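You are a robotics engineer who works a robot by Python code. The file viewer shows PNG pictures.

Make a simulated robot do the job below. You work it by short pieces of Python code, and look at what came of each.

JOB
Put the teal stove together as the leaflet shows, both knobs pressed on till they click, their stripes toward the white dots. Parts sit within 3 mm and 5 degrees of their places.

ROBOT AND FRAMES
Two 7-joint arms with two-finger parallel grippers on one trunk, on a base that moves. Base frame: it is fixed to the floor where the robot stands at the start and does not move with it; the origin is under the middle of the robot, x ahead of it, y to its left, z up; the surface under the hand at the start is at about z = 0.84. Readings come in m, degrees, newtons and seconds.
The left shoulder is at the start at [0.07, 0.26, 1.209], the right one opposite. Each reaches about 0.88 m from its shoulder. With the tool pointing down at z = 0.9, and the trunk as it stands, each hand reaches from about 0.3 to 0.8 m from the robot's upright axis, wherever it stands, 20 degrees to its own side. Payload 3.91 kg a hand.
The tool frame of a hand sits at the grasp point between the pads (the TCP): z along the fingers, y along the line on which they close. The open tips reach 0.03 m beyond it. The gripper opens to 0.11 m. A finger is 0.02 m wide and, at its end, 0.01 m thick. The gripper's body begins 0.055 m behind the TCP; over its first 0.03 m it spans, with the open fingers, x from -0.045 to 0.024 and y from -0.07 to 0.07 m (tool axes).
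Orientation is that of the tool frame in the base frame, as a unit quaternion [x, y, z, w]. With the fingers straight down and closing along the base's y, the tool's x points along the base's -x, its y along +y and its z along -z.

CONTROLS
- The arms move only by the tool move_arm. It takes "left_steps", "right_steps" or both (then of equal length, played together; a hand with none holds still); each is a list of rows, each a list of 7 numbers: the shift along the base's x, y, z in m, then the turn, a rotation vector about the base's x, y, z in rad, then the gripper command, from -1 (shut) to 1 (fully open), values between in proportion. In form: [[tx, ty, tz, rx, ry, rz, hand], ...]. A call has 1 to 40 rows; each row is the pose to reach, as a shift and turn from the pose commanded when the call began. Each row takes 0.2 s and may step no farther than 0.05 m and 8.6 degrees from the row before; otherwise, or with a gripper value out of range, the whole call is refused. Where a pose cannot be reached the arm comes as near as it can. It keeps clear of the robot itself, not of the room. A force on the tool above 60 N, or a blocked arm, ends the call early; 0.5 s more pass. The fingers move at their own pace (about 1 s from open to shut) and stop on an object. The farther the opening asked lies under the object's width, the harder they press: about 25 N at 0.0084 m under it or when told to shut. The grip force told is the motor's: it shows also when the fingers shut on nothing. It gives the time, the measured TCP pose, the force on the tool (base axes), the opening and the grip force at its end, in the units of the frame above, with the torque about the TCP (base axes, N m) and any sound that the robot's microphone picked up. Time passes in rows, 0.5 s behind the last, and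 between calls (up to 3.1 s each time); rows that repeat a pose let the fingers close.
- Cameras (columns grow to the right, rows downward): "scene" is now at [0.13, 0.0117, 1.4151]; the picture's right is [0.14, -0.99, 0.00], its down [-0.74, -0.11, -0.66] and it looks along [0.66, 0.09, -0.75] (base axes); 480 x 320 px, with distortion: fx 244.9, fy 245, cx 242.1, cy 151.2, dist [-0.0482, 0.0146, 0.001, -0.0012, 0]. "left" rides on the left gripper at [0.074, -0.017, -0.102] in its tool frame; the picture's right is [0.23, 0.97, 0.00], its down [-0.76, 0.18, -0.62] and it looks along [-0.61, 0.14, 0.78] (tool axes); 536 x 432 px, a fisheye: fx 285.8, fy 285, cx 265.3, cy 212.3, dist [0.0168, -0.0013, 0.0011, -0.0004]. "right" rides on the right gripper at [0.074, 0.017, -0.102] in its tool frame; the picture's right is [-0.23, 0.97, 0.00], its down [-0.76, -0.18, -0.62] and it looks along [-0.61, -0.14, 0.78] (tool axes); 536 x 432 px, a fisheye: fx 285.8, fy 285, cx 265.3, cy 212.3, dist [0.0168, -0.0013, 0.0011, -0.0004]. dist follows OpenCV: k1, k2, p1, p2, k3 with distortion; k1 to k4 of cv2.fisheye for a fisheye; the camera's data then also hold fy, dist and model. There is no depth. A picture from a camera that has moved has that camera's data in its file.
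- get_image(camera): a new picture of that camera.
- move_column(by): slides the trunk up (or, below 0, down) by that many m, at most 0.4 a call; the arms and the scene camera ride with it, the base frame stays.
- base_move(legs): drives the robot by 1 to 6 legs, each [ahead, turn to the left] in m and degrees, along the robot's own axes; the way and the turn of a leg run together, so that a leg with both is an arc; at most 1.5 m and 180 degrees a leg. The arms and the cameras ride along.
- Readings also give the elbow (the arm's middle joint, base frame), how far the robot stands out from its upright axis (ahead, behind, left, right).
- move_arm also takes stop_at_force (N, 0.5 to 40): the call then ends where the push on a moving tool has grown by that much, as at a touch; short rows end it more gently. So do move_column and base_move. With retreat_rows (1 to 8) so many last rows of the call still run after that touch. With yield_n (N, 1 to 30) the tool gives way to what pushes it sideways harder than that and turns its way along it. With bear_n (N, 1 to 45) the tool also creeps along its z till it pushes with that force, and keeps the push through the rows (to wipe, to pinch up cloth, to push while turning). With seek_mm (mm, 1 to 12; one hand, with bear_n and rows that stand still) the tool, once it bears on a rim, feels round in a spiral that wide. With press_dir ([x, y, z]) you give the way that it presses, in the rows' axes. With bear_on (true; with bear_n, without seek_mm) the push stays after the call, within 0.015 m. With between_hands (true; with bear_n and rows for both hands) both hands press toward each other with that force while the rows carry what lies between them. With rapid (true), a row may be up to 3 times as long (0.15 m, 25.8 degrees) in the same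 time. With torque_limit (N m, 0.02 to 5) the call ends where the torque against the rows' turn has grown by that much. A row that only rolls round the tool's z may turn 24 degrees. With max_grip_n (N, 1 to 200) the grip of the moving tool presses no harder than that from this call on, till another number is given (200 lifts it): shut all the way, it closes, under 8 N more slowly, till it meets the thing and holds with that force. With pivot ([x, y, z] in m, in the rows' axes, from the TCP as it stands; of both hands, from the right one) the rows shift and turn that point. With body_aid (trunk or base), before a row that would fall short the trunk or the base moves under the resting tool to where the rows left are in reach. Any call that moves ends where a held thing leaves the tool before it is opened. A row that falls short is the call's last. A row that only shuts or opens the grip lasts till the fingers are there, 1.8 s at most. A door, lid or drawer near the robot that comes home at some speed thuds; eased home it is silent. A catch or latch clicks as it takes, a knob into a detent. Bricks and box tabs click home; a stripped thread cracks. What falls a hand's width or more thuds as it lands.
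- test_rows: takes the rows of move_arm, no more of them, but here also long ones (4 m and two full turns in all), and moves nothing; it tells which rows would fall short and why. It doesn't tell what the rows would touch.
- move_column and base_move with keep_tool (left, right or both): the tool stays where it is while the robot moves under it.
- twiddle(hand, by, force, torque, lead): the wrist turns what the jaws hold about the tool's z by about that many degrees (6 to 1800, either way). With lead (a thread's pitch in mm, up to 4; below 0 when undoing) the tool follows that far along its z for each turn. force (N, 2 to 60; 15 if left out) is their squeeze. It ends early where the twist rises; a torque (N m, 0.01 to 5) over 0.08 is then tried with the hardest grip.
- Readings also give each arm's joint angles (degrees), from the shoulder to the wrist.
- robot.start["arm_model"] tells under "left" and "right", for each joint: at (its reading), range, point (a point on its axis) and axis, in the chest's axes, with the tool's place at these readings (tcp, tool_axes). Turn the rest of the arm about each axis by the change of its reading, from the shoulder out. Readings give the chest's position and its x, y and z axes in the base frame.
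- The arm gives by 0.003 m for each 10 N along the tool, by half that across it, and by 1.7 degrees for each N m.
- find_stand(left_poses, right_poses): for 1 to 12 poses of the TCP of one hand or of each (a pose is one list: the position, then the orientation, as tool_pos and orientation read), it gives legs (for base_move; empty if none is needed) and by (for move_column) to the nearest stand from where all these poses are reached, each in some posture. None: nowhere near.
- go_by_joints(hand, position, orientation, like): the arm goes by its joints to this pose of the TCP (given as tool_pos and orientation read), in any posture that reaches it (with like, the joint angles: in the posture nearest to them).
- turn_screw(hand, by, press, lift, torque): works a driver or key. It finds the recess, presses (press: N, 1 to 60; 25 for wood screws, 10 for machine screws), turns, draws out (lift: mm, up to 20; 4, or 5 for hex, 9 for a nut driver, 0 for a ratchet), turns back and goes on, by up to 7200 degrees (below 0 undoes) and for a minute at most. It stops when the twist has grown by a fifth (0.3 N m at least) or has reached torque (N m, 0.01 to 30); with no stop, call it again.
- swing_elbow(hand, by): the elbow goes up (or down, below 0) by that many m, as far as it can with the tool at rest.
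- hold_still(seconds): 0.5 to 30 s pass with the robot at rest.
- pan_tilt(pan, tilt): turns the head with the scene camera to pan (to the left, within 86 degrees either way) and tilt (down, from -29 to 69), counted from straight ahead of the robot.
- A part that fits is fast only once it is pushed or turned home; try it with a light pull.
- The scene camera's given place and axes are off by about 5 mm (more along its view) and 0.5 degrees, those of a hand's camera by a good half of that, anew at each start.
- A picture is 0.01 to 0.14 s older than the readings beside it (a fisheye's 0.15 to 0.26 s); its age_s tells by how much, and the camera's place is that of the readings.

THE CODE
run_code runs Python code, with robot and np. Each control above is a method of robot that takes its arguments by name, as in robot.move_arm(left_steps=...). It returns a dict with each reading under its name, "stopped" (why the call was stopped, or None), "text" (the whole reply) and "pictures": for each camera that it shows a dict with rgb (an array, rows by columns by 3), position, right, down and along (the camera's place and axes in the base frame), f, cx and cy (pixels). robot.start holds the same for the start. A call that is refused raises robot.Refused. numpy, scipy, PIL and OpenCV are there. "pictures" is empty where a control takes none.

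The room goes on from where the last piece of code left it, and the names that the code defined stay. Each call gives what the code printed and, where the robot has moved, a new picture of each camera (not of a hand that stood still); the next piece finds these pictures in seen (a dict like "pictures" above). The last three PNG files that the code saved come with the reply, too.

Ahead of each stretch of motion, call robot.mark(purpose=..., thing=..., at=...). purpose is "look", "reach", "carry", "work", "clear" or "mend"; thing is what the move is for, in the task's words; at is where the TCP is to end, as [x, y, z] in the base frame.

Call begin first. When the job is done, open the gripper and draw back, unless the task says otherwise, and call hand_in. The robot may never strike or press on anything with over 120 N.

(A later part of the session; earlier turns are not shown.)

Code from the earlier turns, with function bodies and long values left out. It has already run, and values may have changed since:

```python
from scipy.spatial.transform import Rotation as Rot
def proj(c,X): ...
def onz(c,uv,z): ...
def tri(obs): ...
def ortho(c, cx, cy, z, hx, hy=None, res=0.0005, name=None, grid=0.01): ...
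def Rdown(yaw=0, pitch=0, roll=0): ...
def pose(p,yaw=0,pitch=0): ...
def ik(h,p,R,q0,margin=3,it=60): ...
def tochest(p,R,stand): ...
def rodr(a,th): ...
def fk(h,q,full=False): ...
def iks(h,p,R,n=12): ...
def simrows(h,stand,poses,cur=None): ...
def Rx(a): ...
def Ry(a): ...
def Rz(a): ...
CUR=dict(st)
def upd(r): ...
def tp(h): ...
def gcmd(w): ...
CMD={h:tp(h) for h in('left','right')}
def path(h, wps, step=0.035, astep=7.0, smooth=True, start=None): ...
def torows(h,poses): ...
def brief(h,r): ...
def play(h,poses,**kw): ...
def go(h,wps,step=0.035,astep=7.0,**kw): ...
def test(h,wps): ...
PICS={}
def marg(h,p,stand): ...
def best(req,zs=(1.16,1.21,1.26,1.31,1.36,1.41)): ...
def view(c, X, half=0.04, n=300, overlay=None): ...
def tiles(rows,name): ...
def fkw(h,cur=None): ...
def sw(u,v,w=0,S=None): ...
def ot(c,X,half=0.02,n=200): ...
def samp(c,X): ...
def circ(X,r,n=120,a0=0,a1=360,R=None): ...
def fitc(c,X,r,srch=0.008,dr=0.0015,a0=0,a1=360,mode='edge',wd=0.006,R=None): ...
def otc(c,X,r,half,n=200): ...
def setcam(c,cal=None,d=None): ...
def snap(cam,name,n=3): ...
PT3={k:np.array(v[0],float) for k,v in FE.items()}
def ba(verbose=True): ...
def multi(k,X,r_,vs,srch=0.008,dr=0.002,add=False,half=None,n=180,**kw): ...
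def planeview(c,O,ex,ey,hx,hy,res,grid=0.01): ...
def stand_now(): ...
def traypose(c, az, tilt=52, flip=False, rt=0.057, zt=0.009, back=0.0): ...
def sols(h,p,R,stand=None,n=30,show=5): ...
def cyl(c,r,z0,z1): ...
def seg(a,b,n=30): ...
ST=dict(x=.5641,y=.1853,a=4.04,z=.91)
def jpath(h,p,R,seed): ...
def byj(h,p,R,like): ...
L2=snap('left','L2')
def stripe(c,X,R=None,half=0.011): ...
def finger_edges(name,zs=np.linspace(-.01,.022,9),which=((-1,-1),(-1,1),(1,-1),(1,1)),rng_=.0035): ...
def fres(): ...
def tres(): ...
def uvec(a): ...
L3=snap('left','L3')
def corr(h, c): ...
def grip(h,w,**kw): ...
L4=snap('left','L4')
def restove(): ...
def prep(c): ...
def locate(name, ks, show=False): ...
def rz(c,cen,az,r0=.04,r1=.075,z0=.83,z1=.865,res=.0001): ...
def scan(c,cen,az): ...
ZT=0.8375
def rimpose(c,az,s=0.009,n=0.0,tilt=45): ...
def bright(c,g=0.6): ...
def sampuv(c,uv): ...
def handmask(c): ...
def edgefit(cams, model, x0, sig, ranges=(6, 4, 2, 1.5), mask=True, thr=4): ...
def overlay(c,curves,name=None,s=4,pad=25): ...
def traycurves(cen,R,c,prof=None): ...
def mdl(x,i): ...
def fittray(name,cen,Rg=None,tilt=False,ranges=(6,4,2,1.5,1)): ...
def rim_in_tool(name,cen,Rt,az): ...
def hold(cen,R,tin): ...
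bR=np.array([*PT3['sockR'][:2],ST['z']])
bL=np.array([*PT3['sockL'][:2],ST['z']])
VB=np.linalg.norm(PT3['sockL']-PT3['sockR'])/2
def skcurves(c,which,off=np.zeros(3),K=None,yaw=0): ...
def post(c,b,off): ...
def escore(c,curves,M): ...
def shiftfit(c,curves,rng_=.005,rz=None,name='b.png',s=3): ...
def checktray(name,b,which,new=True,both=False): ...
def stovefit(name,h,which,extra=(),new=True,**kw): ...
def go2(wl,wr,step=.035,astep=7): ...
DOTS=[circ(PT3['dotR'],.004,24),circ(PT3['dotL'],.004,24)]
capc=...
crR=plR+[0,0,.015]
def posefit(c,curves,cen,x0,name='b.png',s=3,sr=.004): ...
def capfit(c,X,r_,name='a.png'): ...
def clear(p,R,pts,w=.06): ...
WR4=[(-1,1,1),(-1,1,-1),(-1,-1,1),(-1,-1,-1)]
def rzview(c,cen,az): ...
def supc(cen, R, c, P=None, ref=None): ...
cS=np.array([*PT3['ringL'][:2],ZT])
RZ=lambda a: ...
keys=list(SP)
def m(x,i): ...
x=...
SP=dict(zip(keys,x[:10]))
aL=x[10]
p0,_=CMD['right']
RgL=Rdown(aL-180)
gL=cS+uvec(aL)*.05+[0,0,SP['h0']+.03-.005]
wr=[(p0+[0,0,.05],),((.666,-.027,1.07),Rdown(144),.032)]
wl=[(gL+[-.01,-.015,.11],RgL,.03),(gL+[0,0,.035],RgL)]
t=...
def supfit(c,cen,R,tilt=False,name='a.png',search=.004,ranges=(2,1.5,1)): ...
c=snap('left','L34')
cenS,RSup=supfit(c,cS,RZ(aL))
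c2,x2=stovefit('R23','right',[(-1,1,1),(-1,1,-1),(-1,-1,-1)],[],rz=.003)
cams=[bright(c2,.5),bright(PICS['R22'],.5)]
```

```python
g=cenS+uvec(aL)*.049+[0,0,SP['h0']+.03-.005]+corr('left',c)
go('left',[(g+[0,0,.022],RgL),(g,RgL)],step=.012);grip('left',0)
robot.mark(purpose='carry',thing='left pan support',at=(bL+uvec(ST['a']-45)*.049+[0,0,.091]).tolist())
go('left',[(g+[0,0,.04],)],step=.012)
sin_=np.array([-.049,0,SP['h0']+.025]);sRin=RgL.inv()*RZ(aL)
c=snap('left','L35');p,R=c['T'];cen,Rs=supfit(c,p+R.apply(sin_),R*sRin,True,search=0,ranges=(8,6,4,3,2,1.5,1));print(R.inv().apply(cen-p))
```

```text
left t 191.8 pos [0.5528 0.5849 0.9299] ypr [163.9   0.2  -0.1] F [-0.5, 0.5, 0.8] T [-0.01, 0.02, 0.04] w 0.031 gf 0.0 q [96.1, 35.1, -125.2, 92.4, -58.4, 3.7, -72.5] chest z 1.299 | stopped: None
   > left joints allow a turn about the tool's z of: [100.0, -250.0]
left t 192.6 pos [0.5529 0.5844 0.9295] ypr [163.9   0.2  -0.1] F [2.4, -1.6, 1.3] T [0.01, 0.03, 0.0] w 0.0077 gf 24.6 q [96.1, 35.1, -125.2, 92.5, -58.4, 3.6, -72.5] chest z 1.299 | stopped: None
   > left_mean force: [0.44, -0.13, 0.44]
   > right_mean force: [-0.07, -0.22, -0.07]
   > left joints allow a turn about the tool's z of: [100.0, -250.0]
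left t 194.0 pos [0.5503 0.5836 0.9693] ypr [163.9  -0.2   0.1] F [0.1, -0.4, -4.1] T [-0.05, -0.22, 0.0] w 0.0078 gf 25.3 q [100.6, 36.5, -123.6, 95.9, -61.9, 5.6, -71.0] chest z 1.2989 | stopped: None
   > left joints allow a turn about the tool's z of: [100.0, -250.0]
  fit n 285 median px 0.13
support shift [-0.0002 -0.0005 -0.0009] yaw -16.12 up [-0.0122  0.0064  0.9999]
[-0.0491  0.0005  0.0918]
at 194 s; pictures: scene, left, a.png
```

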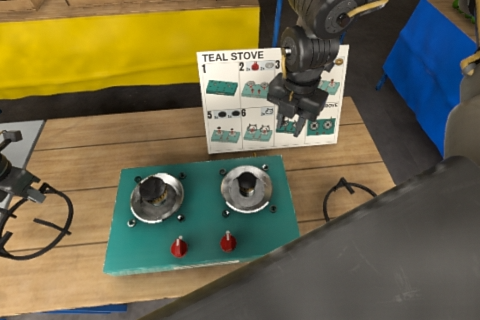

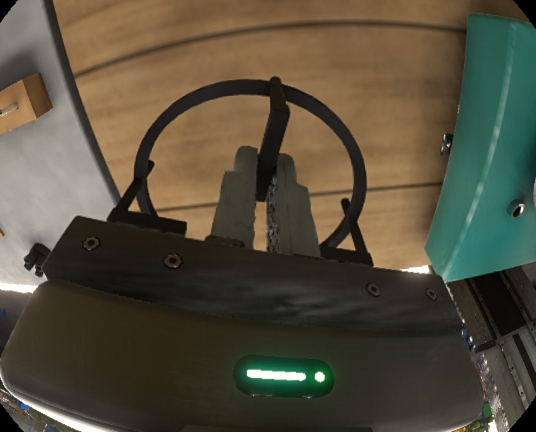

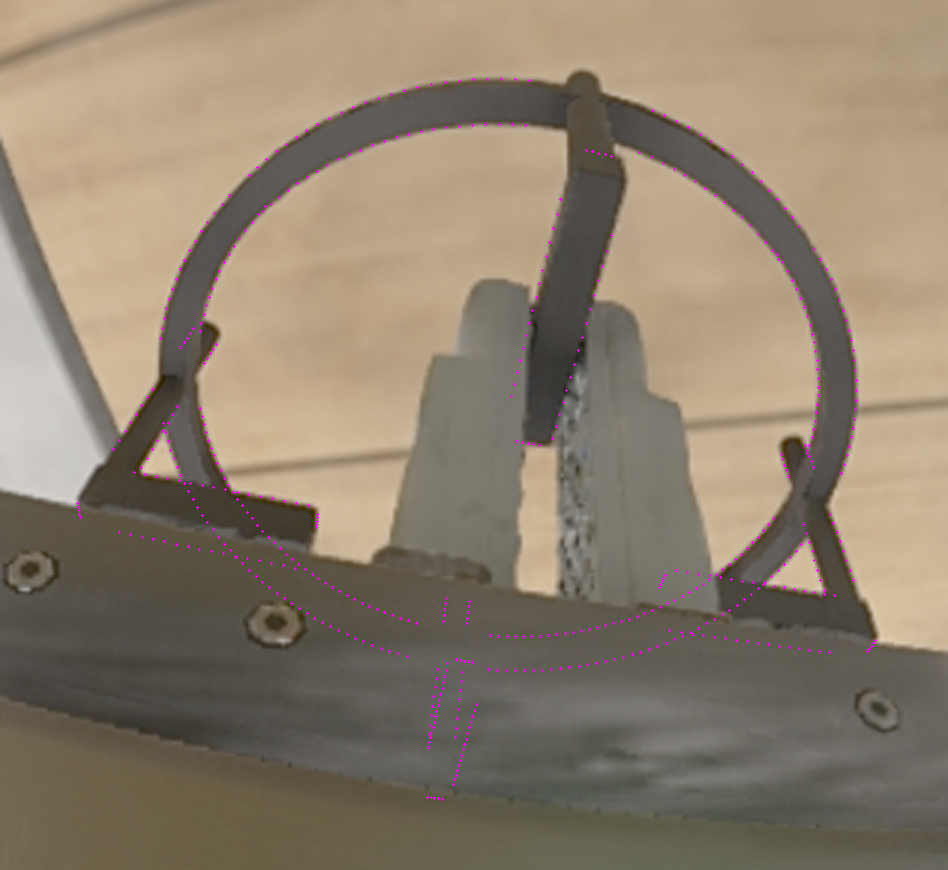

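```python
c=snap('left','L36');p,R=c['T'];cen,Rs=supfit(c,p+R.apply(sin_),R*sRin,True,search=0,ranges=(8,6,4,3,2,1.5,1));print(R.inv().apply(cen-p))
aT=ST['a']-45
if Rs.apply([0,0,1])[2]>np.cos(np.radians(2)):
    sin_=R.inv().apply(cen-p);sRin=R.inv()*Rs;RpL=RZ(aT)*sRin.inv()
    wl=[hold((cen[0],cen[1]-.01,.985),RgL,sin_),hold((bL[0],bL[1]+.01,1.0),RpL,sin_),hold(bL+[0,0,.05],RpL,sin_),hold(bL+[0,0,.017],RpL,sin_)]
    t=test('left',wl+[hold(bL,RpL,sin_)])
    if 'short' not in t: go('left',wl,step=.022,astep=4)
```

```text
fit n 284 median px 0.14
support shift [-0.0002 -0.0005 -0.0009] yaw -16.1 up [-0.0123  0.0062  0.9999]
[-0.0491  0.0005  0.0918]
every row is in reach
left t 199.2 pos [0.5953 0.2671 1.0151] ypr [139.3   0.5  -0.3] F [-0.4, -0.9, -4.7] T [-0.16, -0.19, 0.03] w 0.0078 gf 24.9 q [103.2, -1.4, -112.6, 101.2, -65.5, 8.8, -52.3] chest z 1.2989 | stopped: None
   > left joints allow a turn about the tool's z of: [130.0, -230.0]
at 199 s; pictures: scene, left, a.png
```

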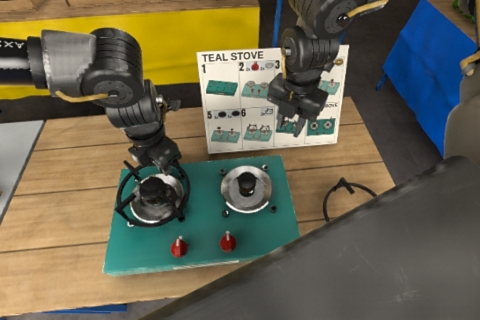

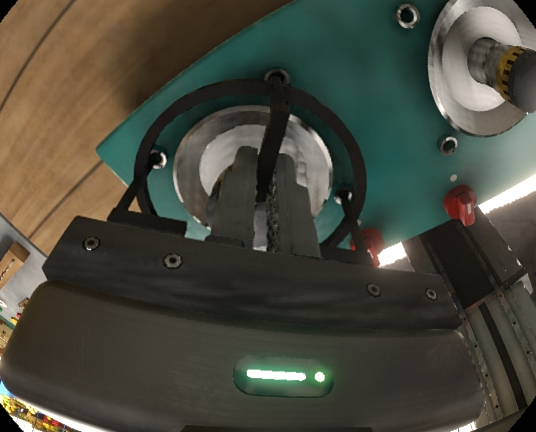

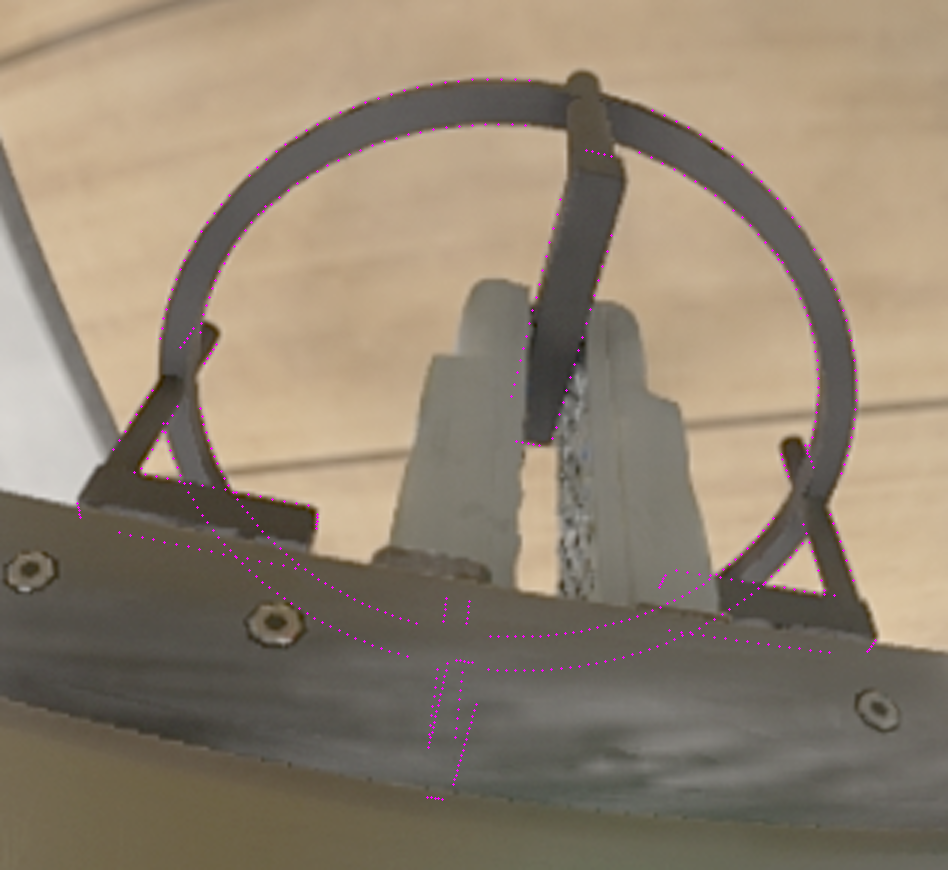

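```python
def feet(name,h,b,which,extra):
    c=snap(h,name);p,R=c['T'];cen,Rs=supfit(c,p+R.apply(sin_),R*sRin,True,search=0,ranges=(3,2,1.5,1));print('in hand',R.inv().apply(cen-p))
    B=sw(0,b*VB);cur=skcurves(c,which)+extra
    x=shiftfit(bright(c),cur,.004,.003,name=None);x6=posefit(bright(c),cur,B,x);E=[]
    for k in range(4):
        s=Rot.from_rotvec(x6[3:]).apply(uvec(aT+90*k)*.0832)+B+x6[:3];E.append(s-cen-Rs.apply(uvec(90*k)*.0832));print('foot',k,(E[-1]*1000).round(1))
    E=np.array(E);dy=np.degrees(np.mean([E[k]@uvec(aT+90*k+90) for k in range(4)])/.0832);print('mean',E.mean(0),'yaw',dy);return E.mean(0),dy,x6
WS=[(1,1,-1),(1,1,1),(1,-1,-1),(-1,1,1),(-1,-1,1)]
e,dy,x6=feet('L37','left',1,WS,DOTS[:1])
c=PICS['L37'];cams=[bright(c,.5),bright(PICS['R22'],.5)];offs=[x6[:3],np.array([-.0006,.0005,.001])]
m=lambda x,i: capc(crR+offs[i]+[0,0,.005]+x,.022,cams[i])[1:2]
xx=edgefit(cams,m,[0,0,0],[.003]*3,ranges=(2,1.5,1));print('small cap off its place',xx);overlay(cams[0],m(xx,0),'c.png',8)
```

```text
fit n 275 median px 0.24
support shift [ 0.0002 -0.0001 -0.0003] yaw -40.83 up [-0.0047  0.003   1.    ]
in hand [-0.0489  0.0005  0.092 ]
  fit n 331 median px 0.27
  fit n 338 median px 0.25
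pose [-2.  -0.8  0.6 -0.2  0.1  1.2]
foot 0 [ -2.3  -0.7 -16. ]
foot 1 [ -2.3  -0.7 -15.7]
foot 2 [ -2.3  -0.8 -15.1]
foot 3 [ -2.3  -0.8 -15.5]
mean [-0.0023 -0.0008 -0.0156] yaw 0.026269900814483653
  fit n 92 median px 0.21
small cap off its place [-0.001   0.0004 -0.0005]
at 199 s; pictures: a.png, b.png, c.png
```

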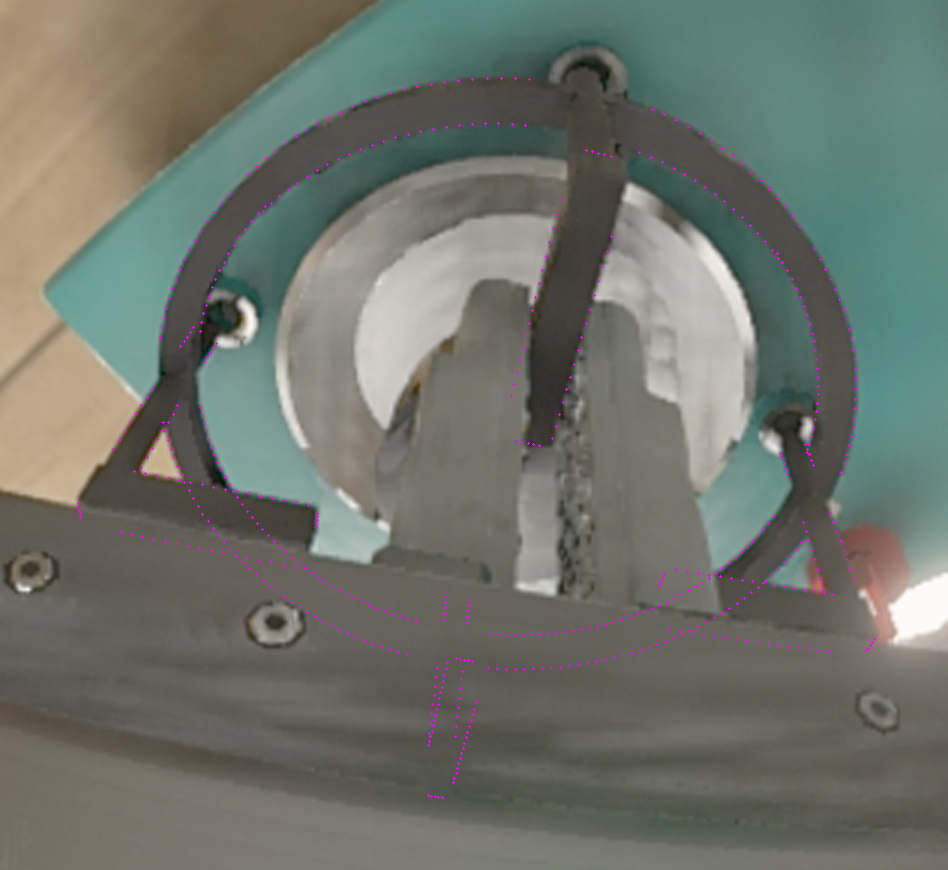

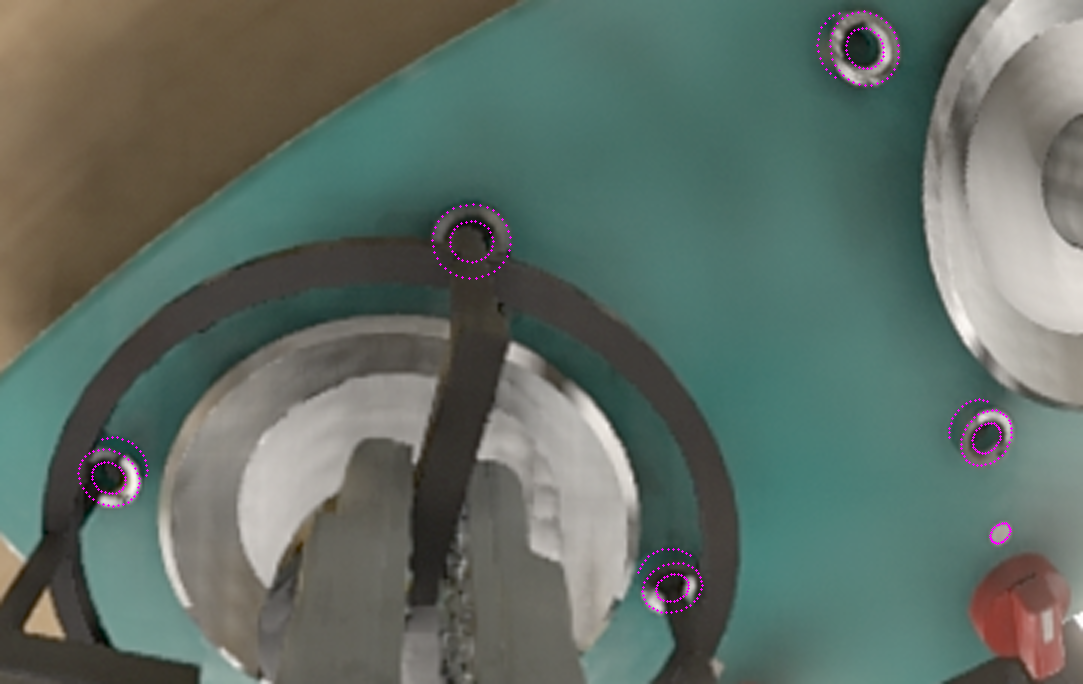

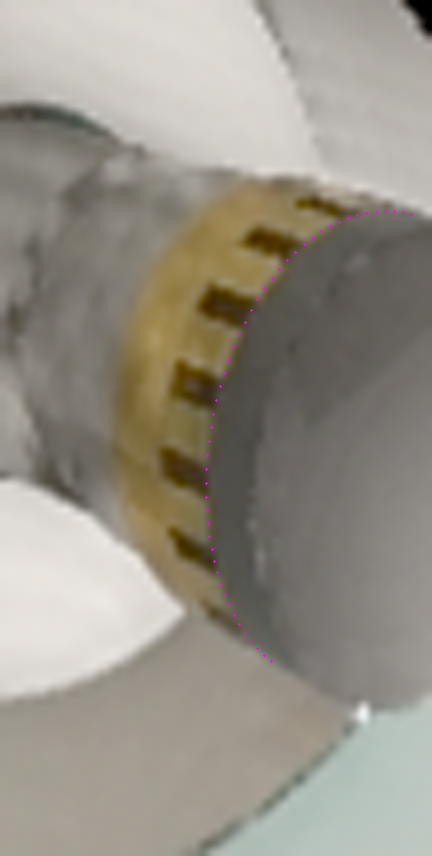

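```python
p0,_=CMD['left'];go('left',[(p0+[e[0],e[1],-.005],)],step=.003)
e,dy,x6=feet('L38','left',1,WS,DOTS[:1])
if np.linalg.norm(e[:2])<.002:
    p0,_=CMD['left'];q=p0+[e[0]*.8,e[1]*.8,-.001]
    r=play('left',[(q,RpL,-1)]+path('left',[(q-[0,0,.014],)],step=.002,start=(q,RpL)),stop_at_force=5)
    e,dy,x6=feet('L39','left',1,WS,DOTS[:1])
```

```text
left t 200.1 pos [0.5936 0.2653 1.0108] ypr [139.3   0.5  -0.2] F [-1.3, 0.5, -3.7] T [-0.14, -0.21, 0.0] w 0.0078 gf 24.7 q [102.8, -1.6, -113.0, 101.5, -65.2, 8.2, -51.9] chest z 1.2986 | stopped: None
   > left joints allow a turn about the tool's z of: [130.0, -220.0]
  fit n 280 median px 0.23
support shift [ 0.0002 -0.     -0.0003] yaw -40.82 up [-0.0014  0.0006  1.    ]
in hand [-0.0489  0.0005  0.0921]
  fit n 307 median px 0.27
  fit n 311 median px 0.26
pose [-2.2 -1.6 -0.4 -0.1  0.1 -0.3]
foot 0 [ -0.   -0.6 -12.2]
foot 1 [  0.1  -0.6 -12.1]
foot 2 [  0.1  -0.4 -11.9]
foot 3 [ -0.1  -0.4 -12. ]
mean [ 0.     -0.0005 -0.0121] yaw -0.06530895399634552
left t 202.5 pos [0.5937 0.2649 0.9984] ypr [139.1   0.5  -0.2] F [-0.7, 0.1, -5.6] T [-0.16, -0.19, 0.01] w 0.0078 gf 24.7 q [101.5, -1.9, -113.7, 100.8, -64.8, 7.1, -52.3] chest z 1.2986 | stopped: stopped in row 9 (left hand): the force on the tool changed by as much as was asked; the commanded pose now lies on the row's line, as far along as the tool got
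   > left joints allow a turn about the tool's z of: [130.0, -230.0]
   > stopped in row 9 (left hand): the force on the tool changed by as much as was asked; the commanded pose now lies on the row's line, as far along as the tool got
  fit n 280 median px 0.22
support shift [ 0.0001 -0.0002 -0.0004] yaw -40.88 up [-0.0021  0.0036  1.    ]
in hand [-0.0489  0.0006  0.0922]
  fit n 286 median px 0.24
  fit n 290 median px 0.25
pose [-1.5 -1.1  1.4 -0.   0.  -1.9]
foot 0 [0.5 0.3 1.3]
foot 1 [0.8 0.4 1.8]
foot 2 [0.7 0.6 2. ]
foot 3 [0.5 0.6 1.6]
mean [0.0006 0.0005 0.0017] yaw -0.10275935445803963
at 202 s; pictures: scene, left, a.png, b.png
```

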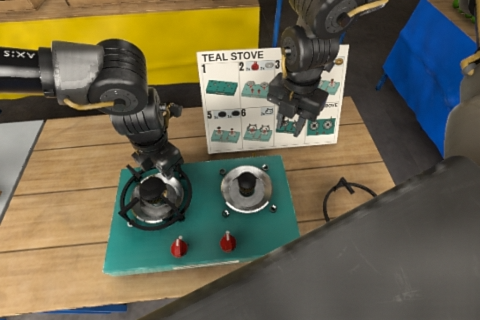

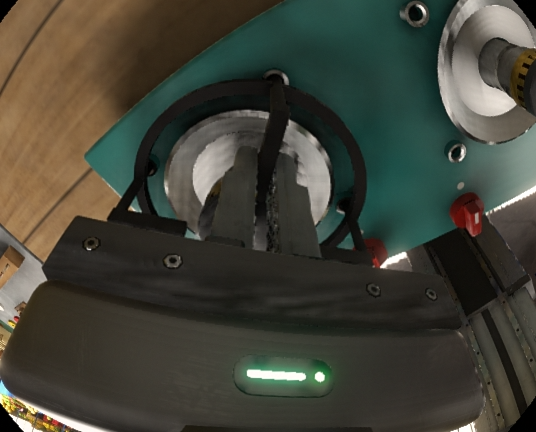

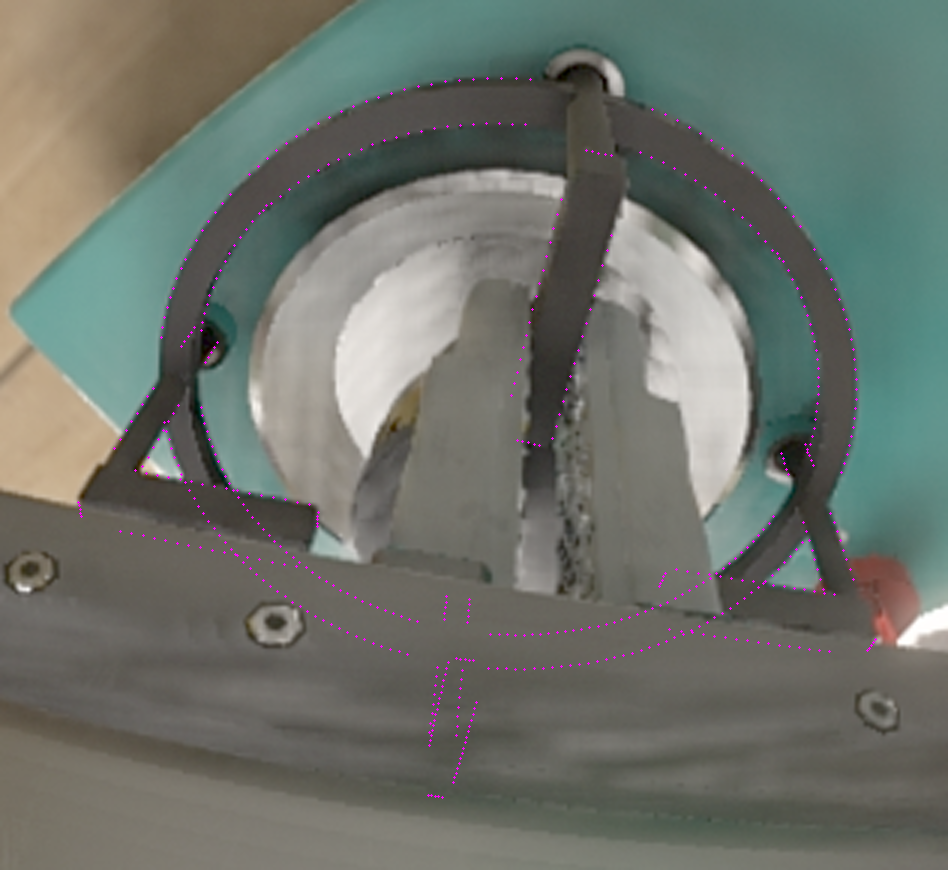

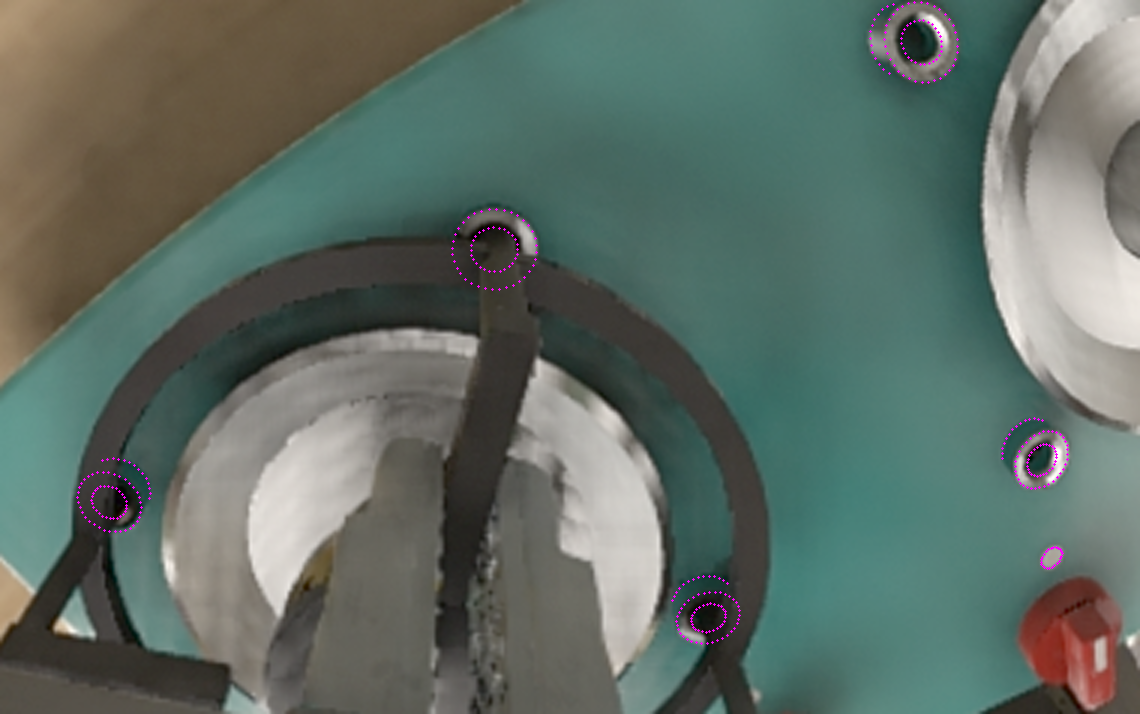

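```python
p0,_=CMD['left'];CMD['left']=(p0,RpL)
wl=[(p0+[0,0,.06],),((.40,.57,1.09),Rdown(-200),.11)]
t=test('left',wl)
robot.mark(purpose='clear',thing='left pan support',at=[.40,.57,1.09])
grip('left',.026)
if 'short' not in t:
    go('left',wl,step=.035)
    cR=np.array([*PT3['ringR'][:2],ZT])
    cen,Rs=supfit(PICS['R23'],cR,RZ(-67),ranges=(3,2,1.5,1))
    aR=np.degrees(np.arctan2(*Rs.apply([1,0,0])[1::-1]))
    RgR=Rdown(aR+180);gR=cR+uvec(aR)*.049+[0,0,SP['h0']+.025]
    robot.mark(purpose='reach',thing='right pan support',at=gR.tolist())
    r=upd(robot.base_move(legs=[[0,-31]]));print(r['stopped'],CUR['robot x, y, heading'])
    r=upd(robot.pan_tilt(pan=10,tilt=56))
    for h in CMD: CMD[h]=tp(h)
    wr=[(gR+[0,0,.035],RgR,.03)]
    t=test('right',wr+[(gR,),(gR+[0,0,.15],),(bR+uvec(aT)*.05+[0,0,.18],Rdown(aT+180)),(bR+uvec(aT)*.05+[0,0,.09],)])
    if 'short' not in t: go('right',wr,step=.03)
```

```text
every row is in reach
left t 203.2 pos [0.5941 0.2648 0.9983] ypr [139.1   0.5  -0.3] F [-0.8, -0.2, -0.1] T [-0.01, 0.02, 0.0] w 0.026 gf 0.0 q [101.4, -1.9, -113.8, 100.7, -64.8, 7.1, -52.4] chest z 1.2987 | stopped: None
   > left_mean force: [0.15, -0.15, -1.16]
   > right_mean force: [-0.28, -0.22, -0.1]
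   > left joints allow a turn about the tool's z of: [130.0, -230.0]
left t 206.5 pos [0.3987 0.5703 1.0902] ypr [159.7  -0.    0. ] F [0.1, 0.4, -0.2] T [0.0, 0.01, 0.0] w 0.1098 gf 0.2 q [123.6, 56.1, -123.5, 132.8, -74.3, 9.9, -60.9] chest z 1.2993 | stopped: None
   > left joints allow a turn about the tool's z of: [110.0, -230.0]
  fit n 477 median px 0.13
  fit n 476 median px 0.12
support shift [-0.     -0.0004 -0.0008] yaw -66.78 up [-0.  0.  1.]
None [0.1819, 0.0789, -7.4]
every row is in reach
right t 211.7 pos [ 0.5381 -0.2622  0.9648] ypr [113.3  -0.2   0. ] F [-0.7, -1.4, 0.6] T [-0.04, 0.0, -0.01] w 0.0308 gf 0.1 q [99.4, 43.5, -122.3, 127.6, -65.3, -9.9, 49.3] chest z 1.2997 | stopped: None
   > right joints allow a turn about the tool's z of: [120.0, -220.0]
at 212 s; pictures: scene, right, left, a.png
```

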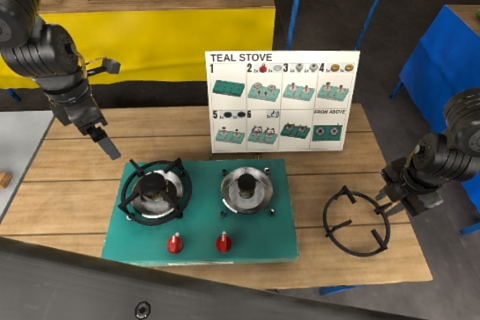

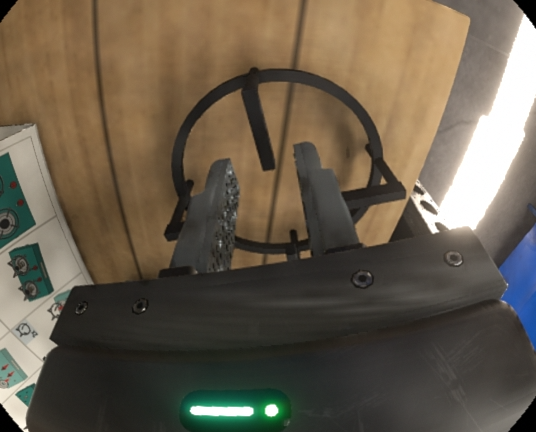

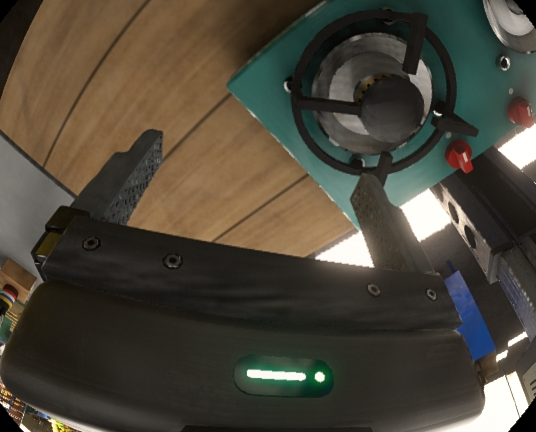

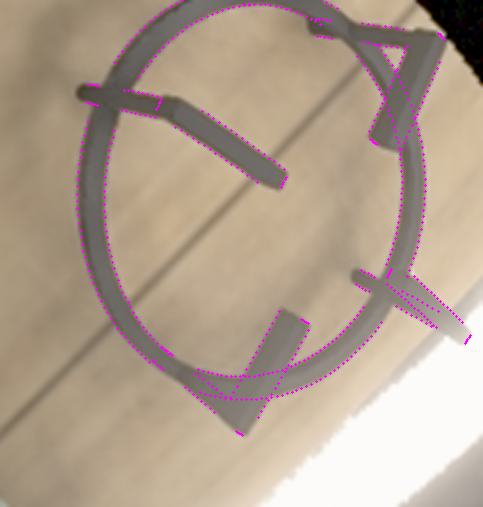

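```python
c=snap('right','R24');cenS,RSup=supfit(c,cR,RZ(aR),name='b.png');print(corr('right',c))
g=cenS+uvec(aR)*.049+[0,0,SP['h0']+.025]+corr('right',c)
if np.linalg.norm(g-gR)<.006:
    go('right',[(g+[0,0,.022],RgR),(g,RgR)],step=.012);grip('right',0)
    robot.mark(purpose='carry',thing='right pan support',at=(bR+uvec(aT)*.049+[0,0,.091]).tolist())
    go('right',[(g+[0,0,.04],)],step=.012)
    sin_=np.array([-.049,0,SP['h0']+.025]);sRin=RgR.inv()*RZ(aR)
    c=snap('right','R25');p,R=c['T'];cen,Rs=supfit(c,p+R.apply(sin_),R*sRin,True,search=0,ranges=(8,6,4,3,2,1.5,1));print(R.inv().apply(cen-p))
```

```text
fit n 323 median px 0.13
  fit n 320 median px 0.14
support shift [-0.0004  0.0014 -0.0002] yaw -66.7 up [-0. -0.  1.]
[ 0.0004  0.0001 -0.0004]
right t 212.9 pos [ 0.5389 -0.2621  0.9278] ypr [113.3  -0.2   0. ] F [-0.3, 0.4, 0.4] T [-0.01, 0.0, 0.0] w 0.0308 gf 0.0 q [93.9, 42.6, -122.9, 124.0, -62.9, -14.0, 46.4] chest z 1.2997 | stopped: None
   > right joints allow a turn about the tool's z of: [120.0, -220.0]
right t 213.7 pos [ 0.5391 -0.2621  0.9278] ypr [113.3  -0.2   0. ] F [0.6, -0.3, -0.3] T [-0.04, -0.01, -0.01] w 0.0075 gf 25.1 q [93.9, 42.6, -122.9, 124.0, -62.9, -14.0, 46.4] chest z 1.2997 | stopped: None
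   > left_mean force: [0.13, 0.07, 0.18]
   > right_mean force: [0.24, -0.26, 0.17]
   > right joints allow a turn about the tool's z of: [120.0, -220.0]
right t 215.0 pos [ 0.5381 -0.2633  0.9679] ypr [113.3  -0.7  -0. ] F [-0.5, -0.3, -4.4] T [-0.22, -0.05, -0.01] w 0.0076 gf 25.2 q [99.2, 43.6, -121.0, 128.2, -66.7, -9.8, 50.1] chest z 1.2997 | stopped: None
   > right joints allow a turn about the tool's z of: [120.0, -220.0]
  fit n 278 median px 0.13
support shift [0.0001 0.0005 0.0008] yaw -66.73 up [-0.0059  0.0063  1.    ]
[-0.0495 -0.0003  0.0901]
at 215 s; pictures: scene, right, b.png, a.png
```

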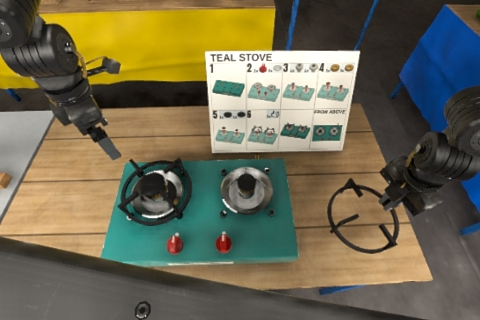

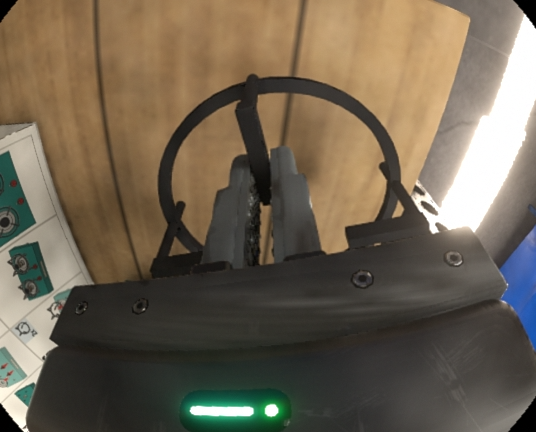

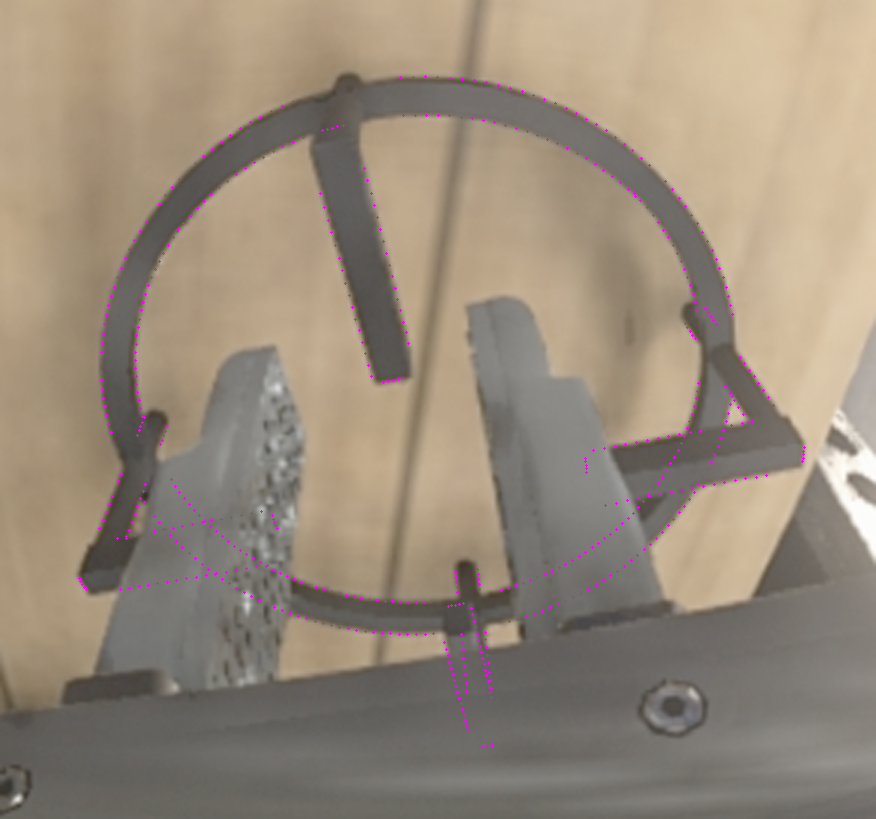

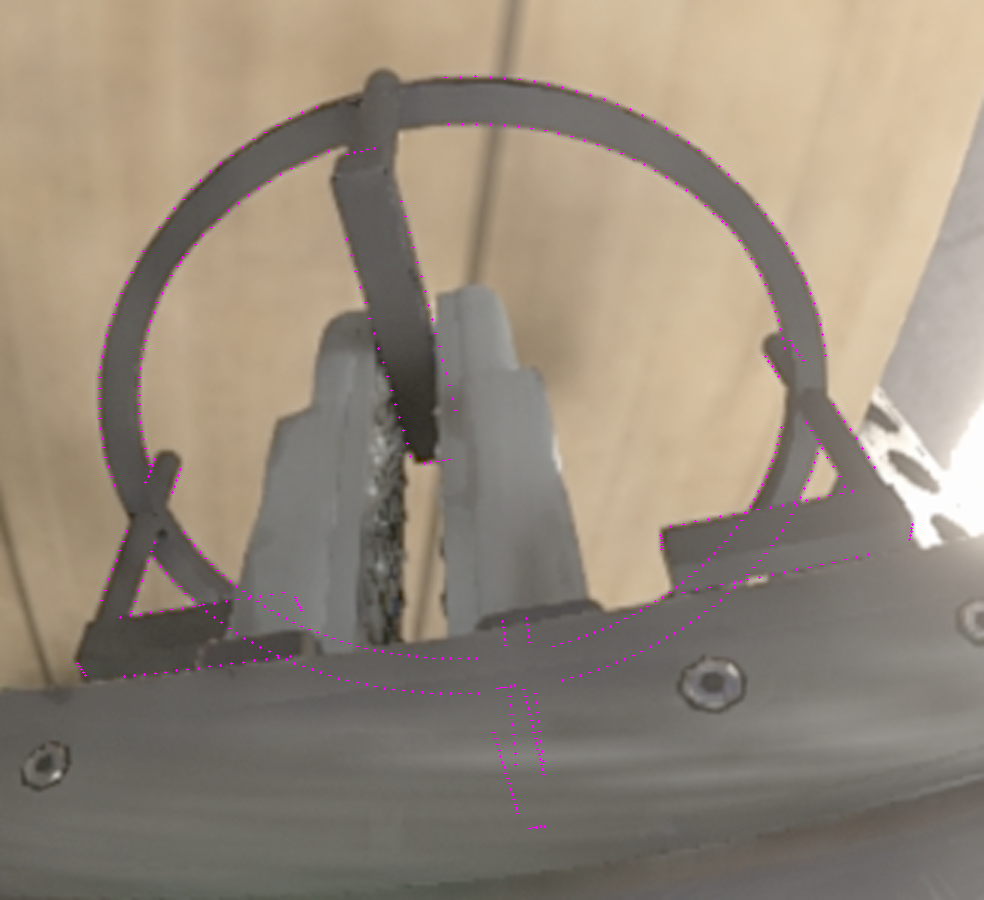

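```python
sin_=R.inv().apply(cen-p);sRin=R.inv()*Rs;RpR=RZ(aT)*Rs.inv()*RgR
wr=[hold((cen[0]+.012,cen[1]+.015,.985),RgR,sin_),hold((bR[0],bR[1]-.01,1.0),RpR,sin_),hold(bR+[0,0,.05],RpR,sin_),hold(bR+[0,0,.016],RpR,sin_)]
t=test('right',wr+[hold(bR,RpR,sin_)])
if 'short' not in t: go('right',wr,step=.022,astep=4)
```

```text
every row is in reach
right t 220.1 pos [0.6107 0.0396 1.0133] ypr [138.9   0.3  -0.1] F [0.5, 0.9, -4.3] T [-0.19, -0.17, -0.03] w 0.0076 gf 24.5 q [103.6, -4.5, -112.6, 103.1, -63.7, 8.1, 50.3] chest z 1.3005 | stopped: None
   > right joints allow a turn about the tool's z of: [120.0, -230.0]
at 220 s; pictures: scene, right
```

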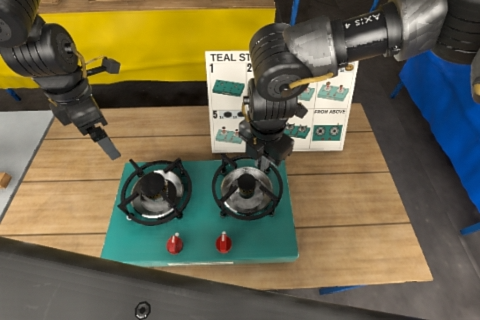

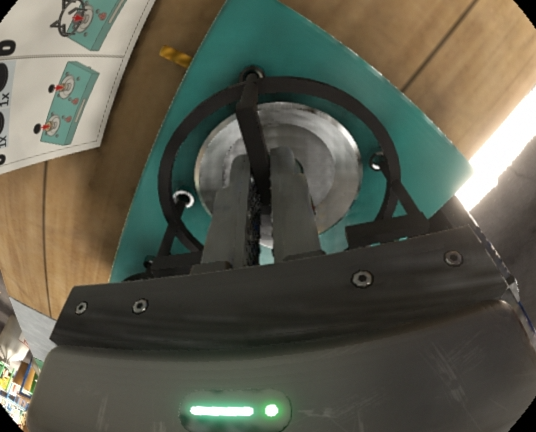

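```python
WS=[(-1,1,-1),(-1,1,1),(-1,-1,-1)]
PS=[]
e,dy,x6=feet('R26','right',-1,WS,DOTS[:1])
```

```text
fit n 277 median px 0.14
support shift [ 0.0001 -0.0002 -0.0004] yaw -41.12 up [-0.0008 -0.0048  1.    ]
in hand [-0.0492 -0.0002  0.0904]
  fit n 149 median px 0.33
  fit n 151 median px 0.26
pose [-0.2 -0.4  1.5 -0.   0.   2.9]
foot 0 [ -0.3   1.7 -14.3]
foot 1 [ -1.1   1.7 -14.8]
foot 2 [ -1.1   0.8 -14.7]
foot 3 [ -0.2   0.9 -14.1]
mean [-0.0007  0.0013 -0.0145] yaw 0.4162898019619283
at 220 s; pictures: a.png, b.png
```

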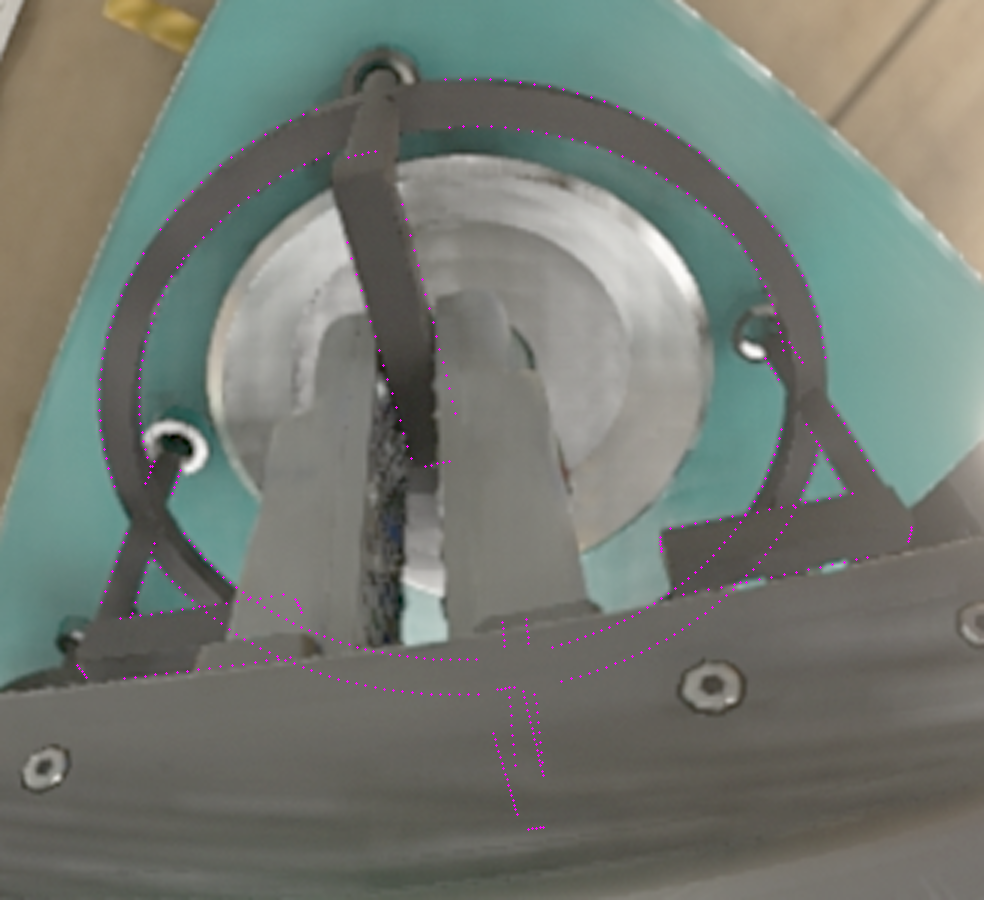

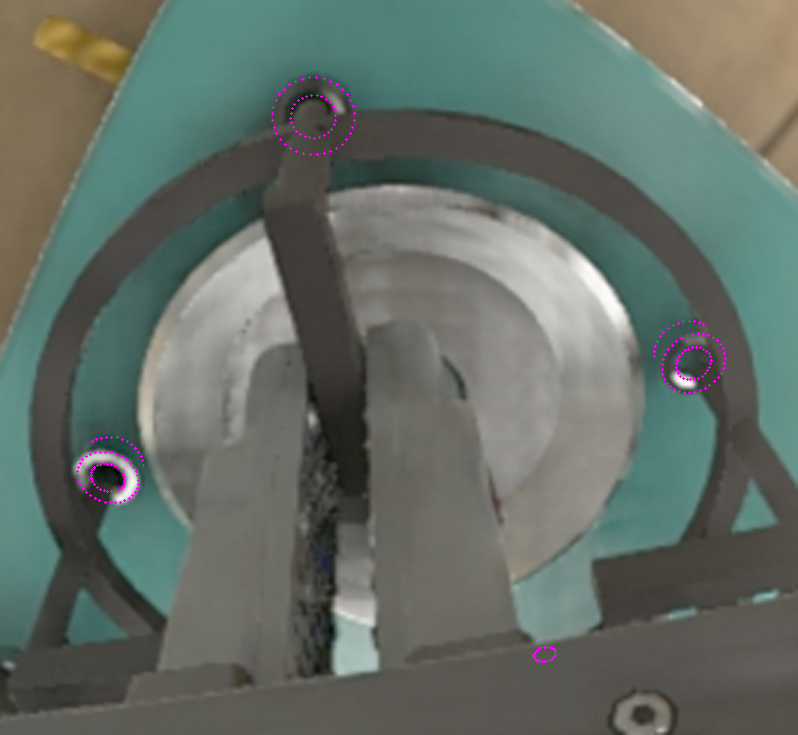

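```python
p0,_=CMD['right'];cc=p0+RpR.apply(sin_);RpR=RZ(dy*.9)*RpR
go('right',[hold(cc+[e[0],e[1],-.004],RpR,sin_)],step=.003)
e,dy,x6=feet('R27','right',-1,WS,[])
if np.linalg.norm(e[:2])<.002:
    p0,_=CMD['right'];q=p0+[e[0]*.8,e[1]*.8,-.001]
    r=play('right',[(q,RpR,-1)]+path('right',[(q-[0,0,.014],)],step=.002,start=(q,RpR)),stop_at_force=5)
    e,dy,x6=feet('R28','right',-1,WS,[])
```

```text
right t 220.9 pos [0.6108 0.0415 1.0094] ypr [139.6   0.4   0.4] F [-0.6, 0.0, -5.2] T [-0.14, -0.17, -0.06] w 0.0076 gf 24.8 q [103.2, -5.0, -113.0, 102.4, -63.7, 8.3, 49.5] chest z 1.3009 | stopped: None
   > right joints allow a turn about the tool's z of: [120.0, -230.0]
  fit n 273 median px 0.13
support shift [ 0.0001 -0.0002 -0.0003] yaw -40.48 up [ 0.0058 -0.0002  1.    ]
in hand [-0.0493 -0.0002  0.0904]
  fit n 146 median px 0.33
  fit n 145 median px 0.31
pose [-1.6  1.5 -0.8 -0.1  0.1  0.3]
foot 0 [ -1.1   1.6 -12.5]
foot 1 [ -0.3   1.7 -12.6]
foot 2 [ -0.4   2.4 -13.3]
foot 3 [ -1.2   2.4 -13.2]
mean [-0.0008  0.002  -0.0129] yaw -0.3712099672425945
at 221 s; pictures: scene, right, a.png, b.png
```

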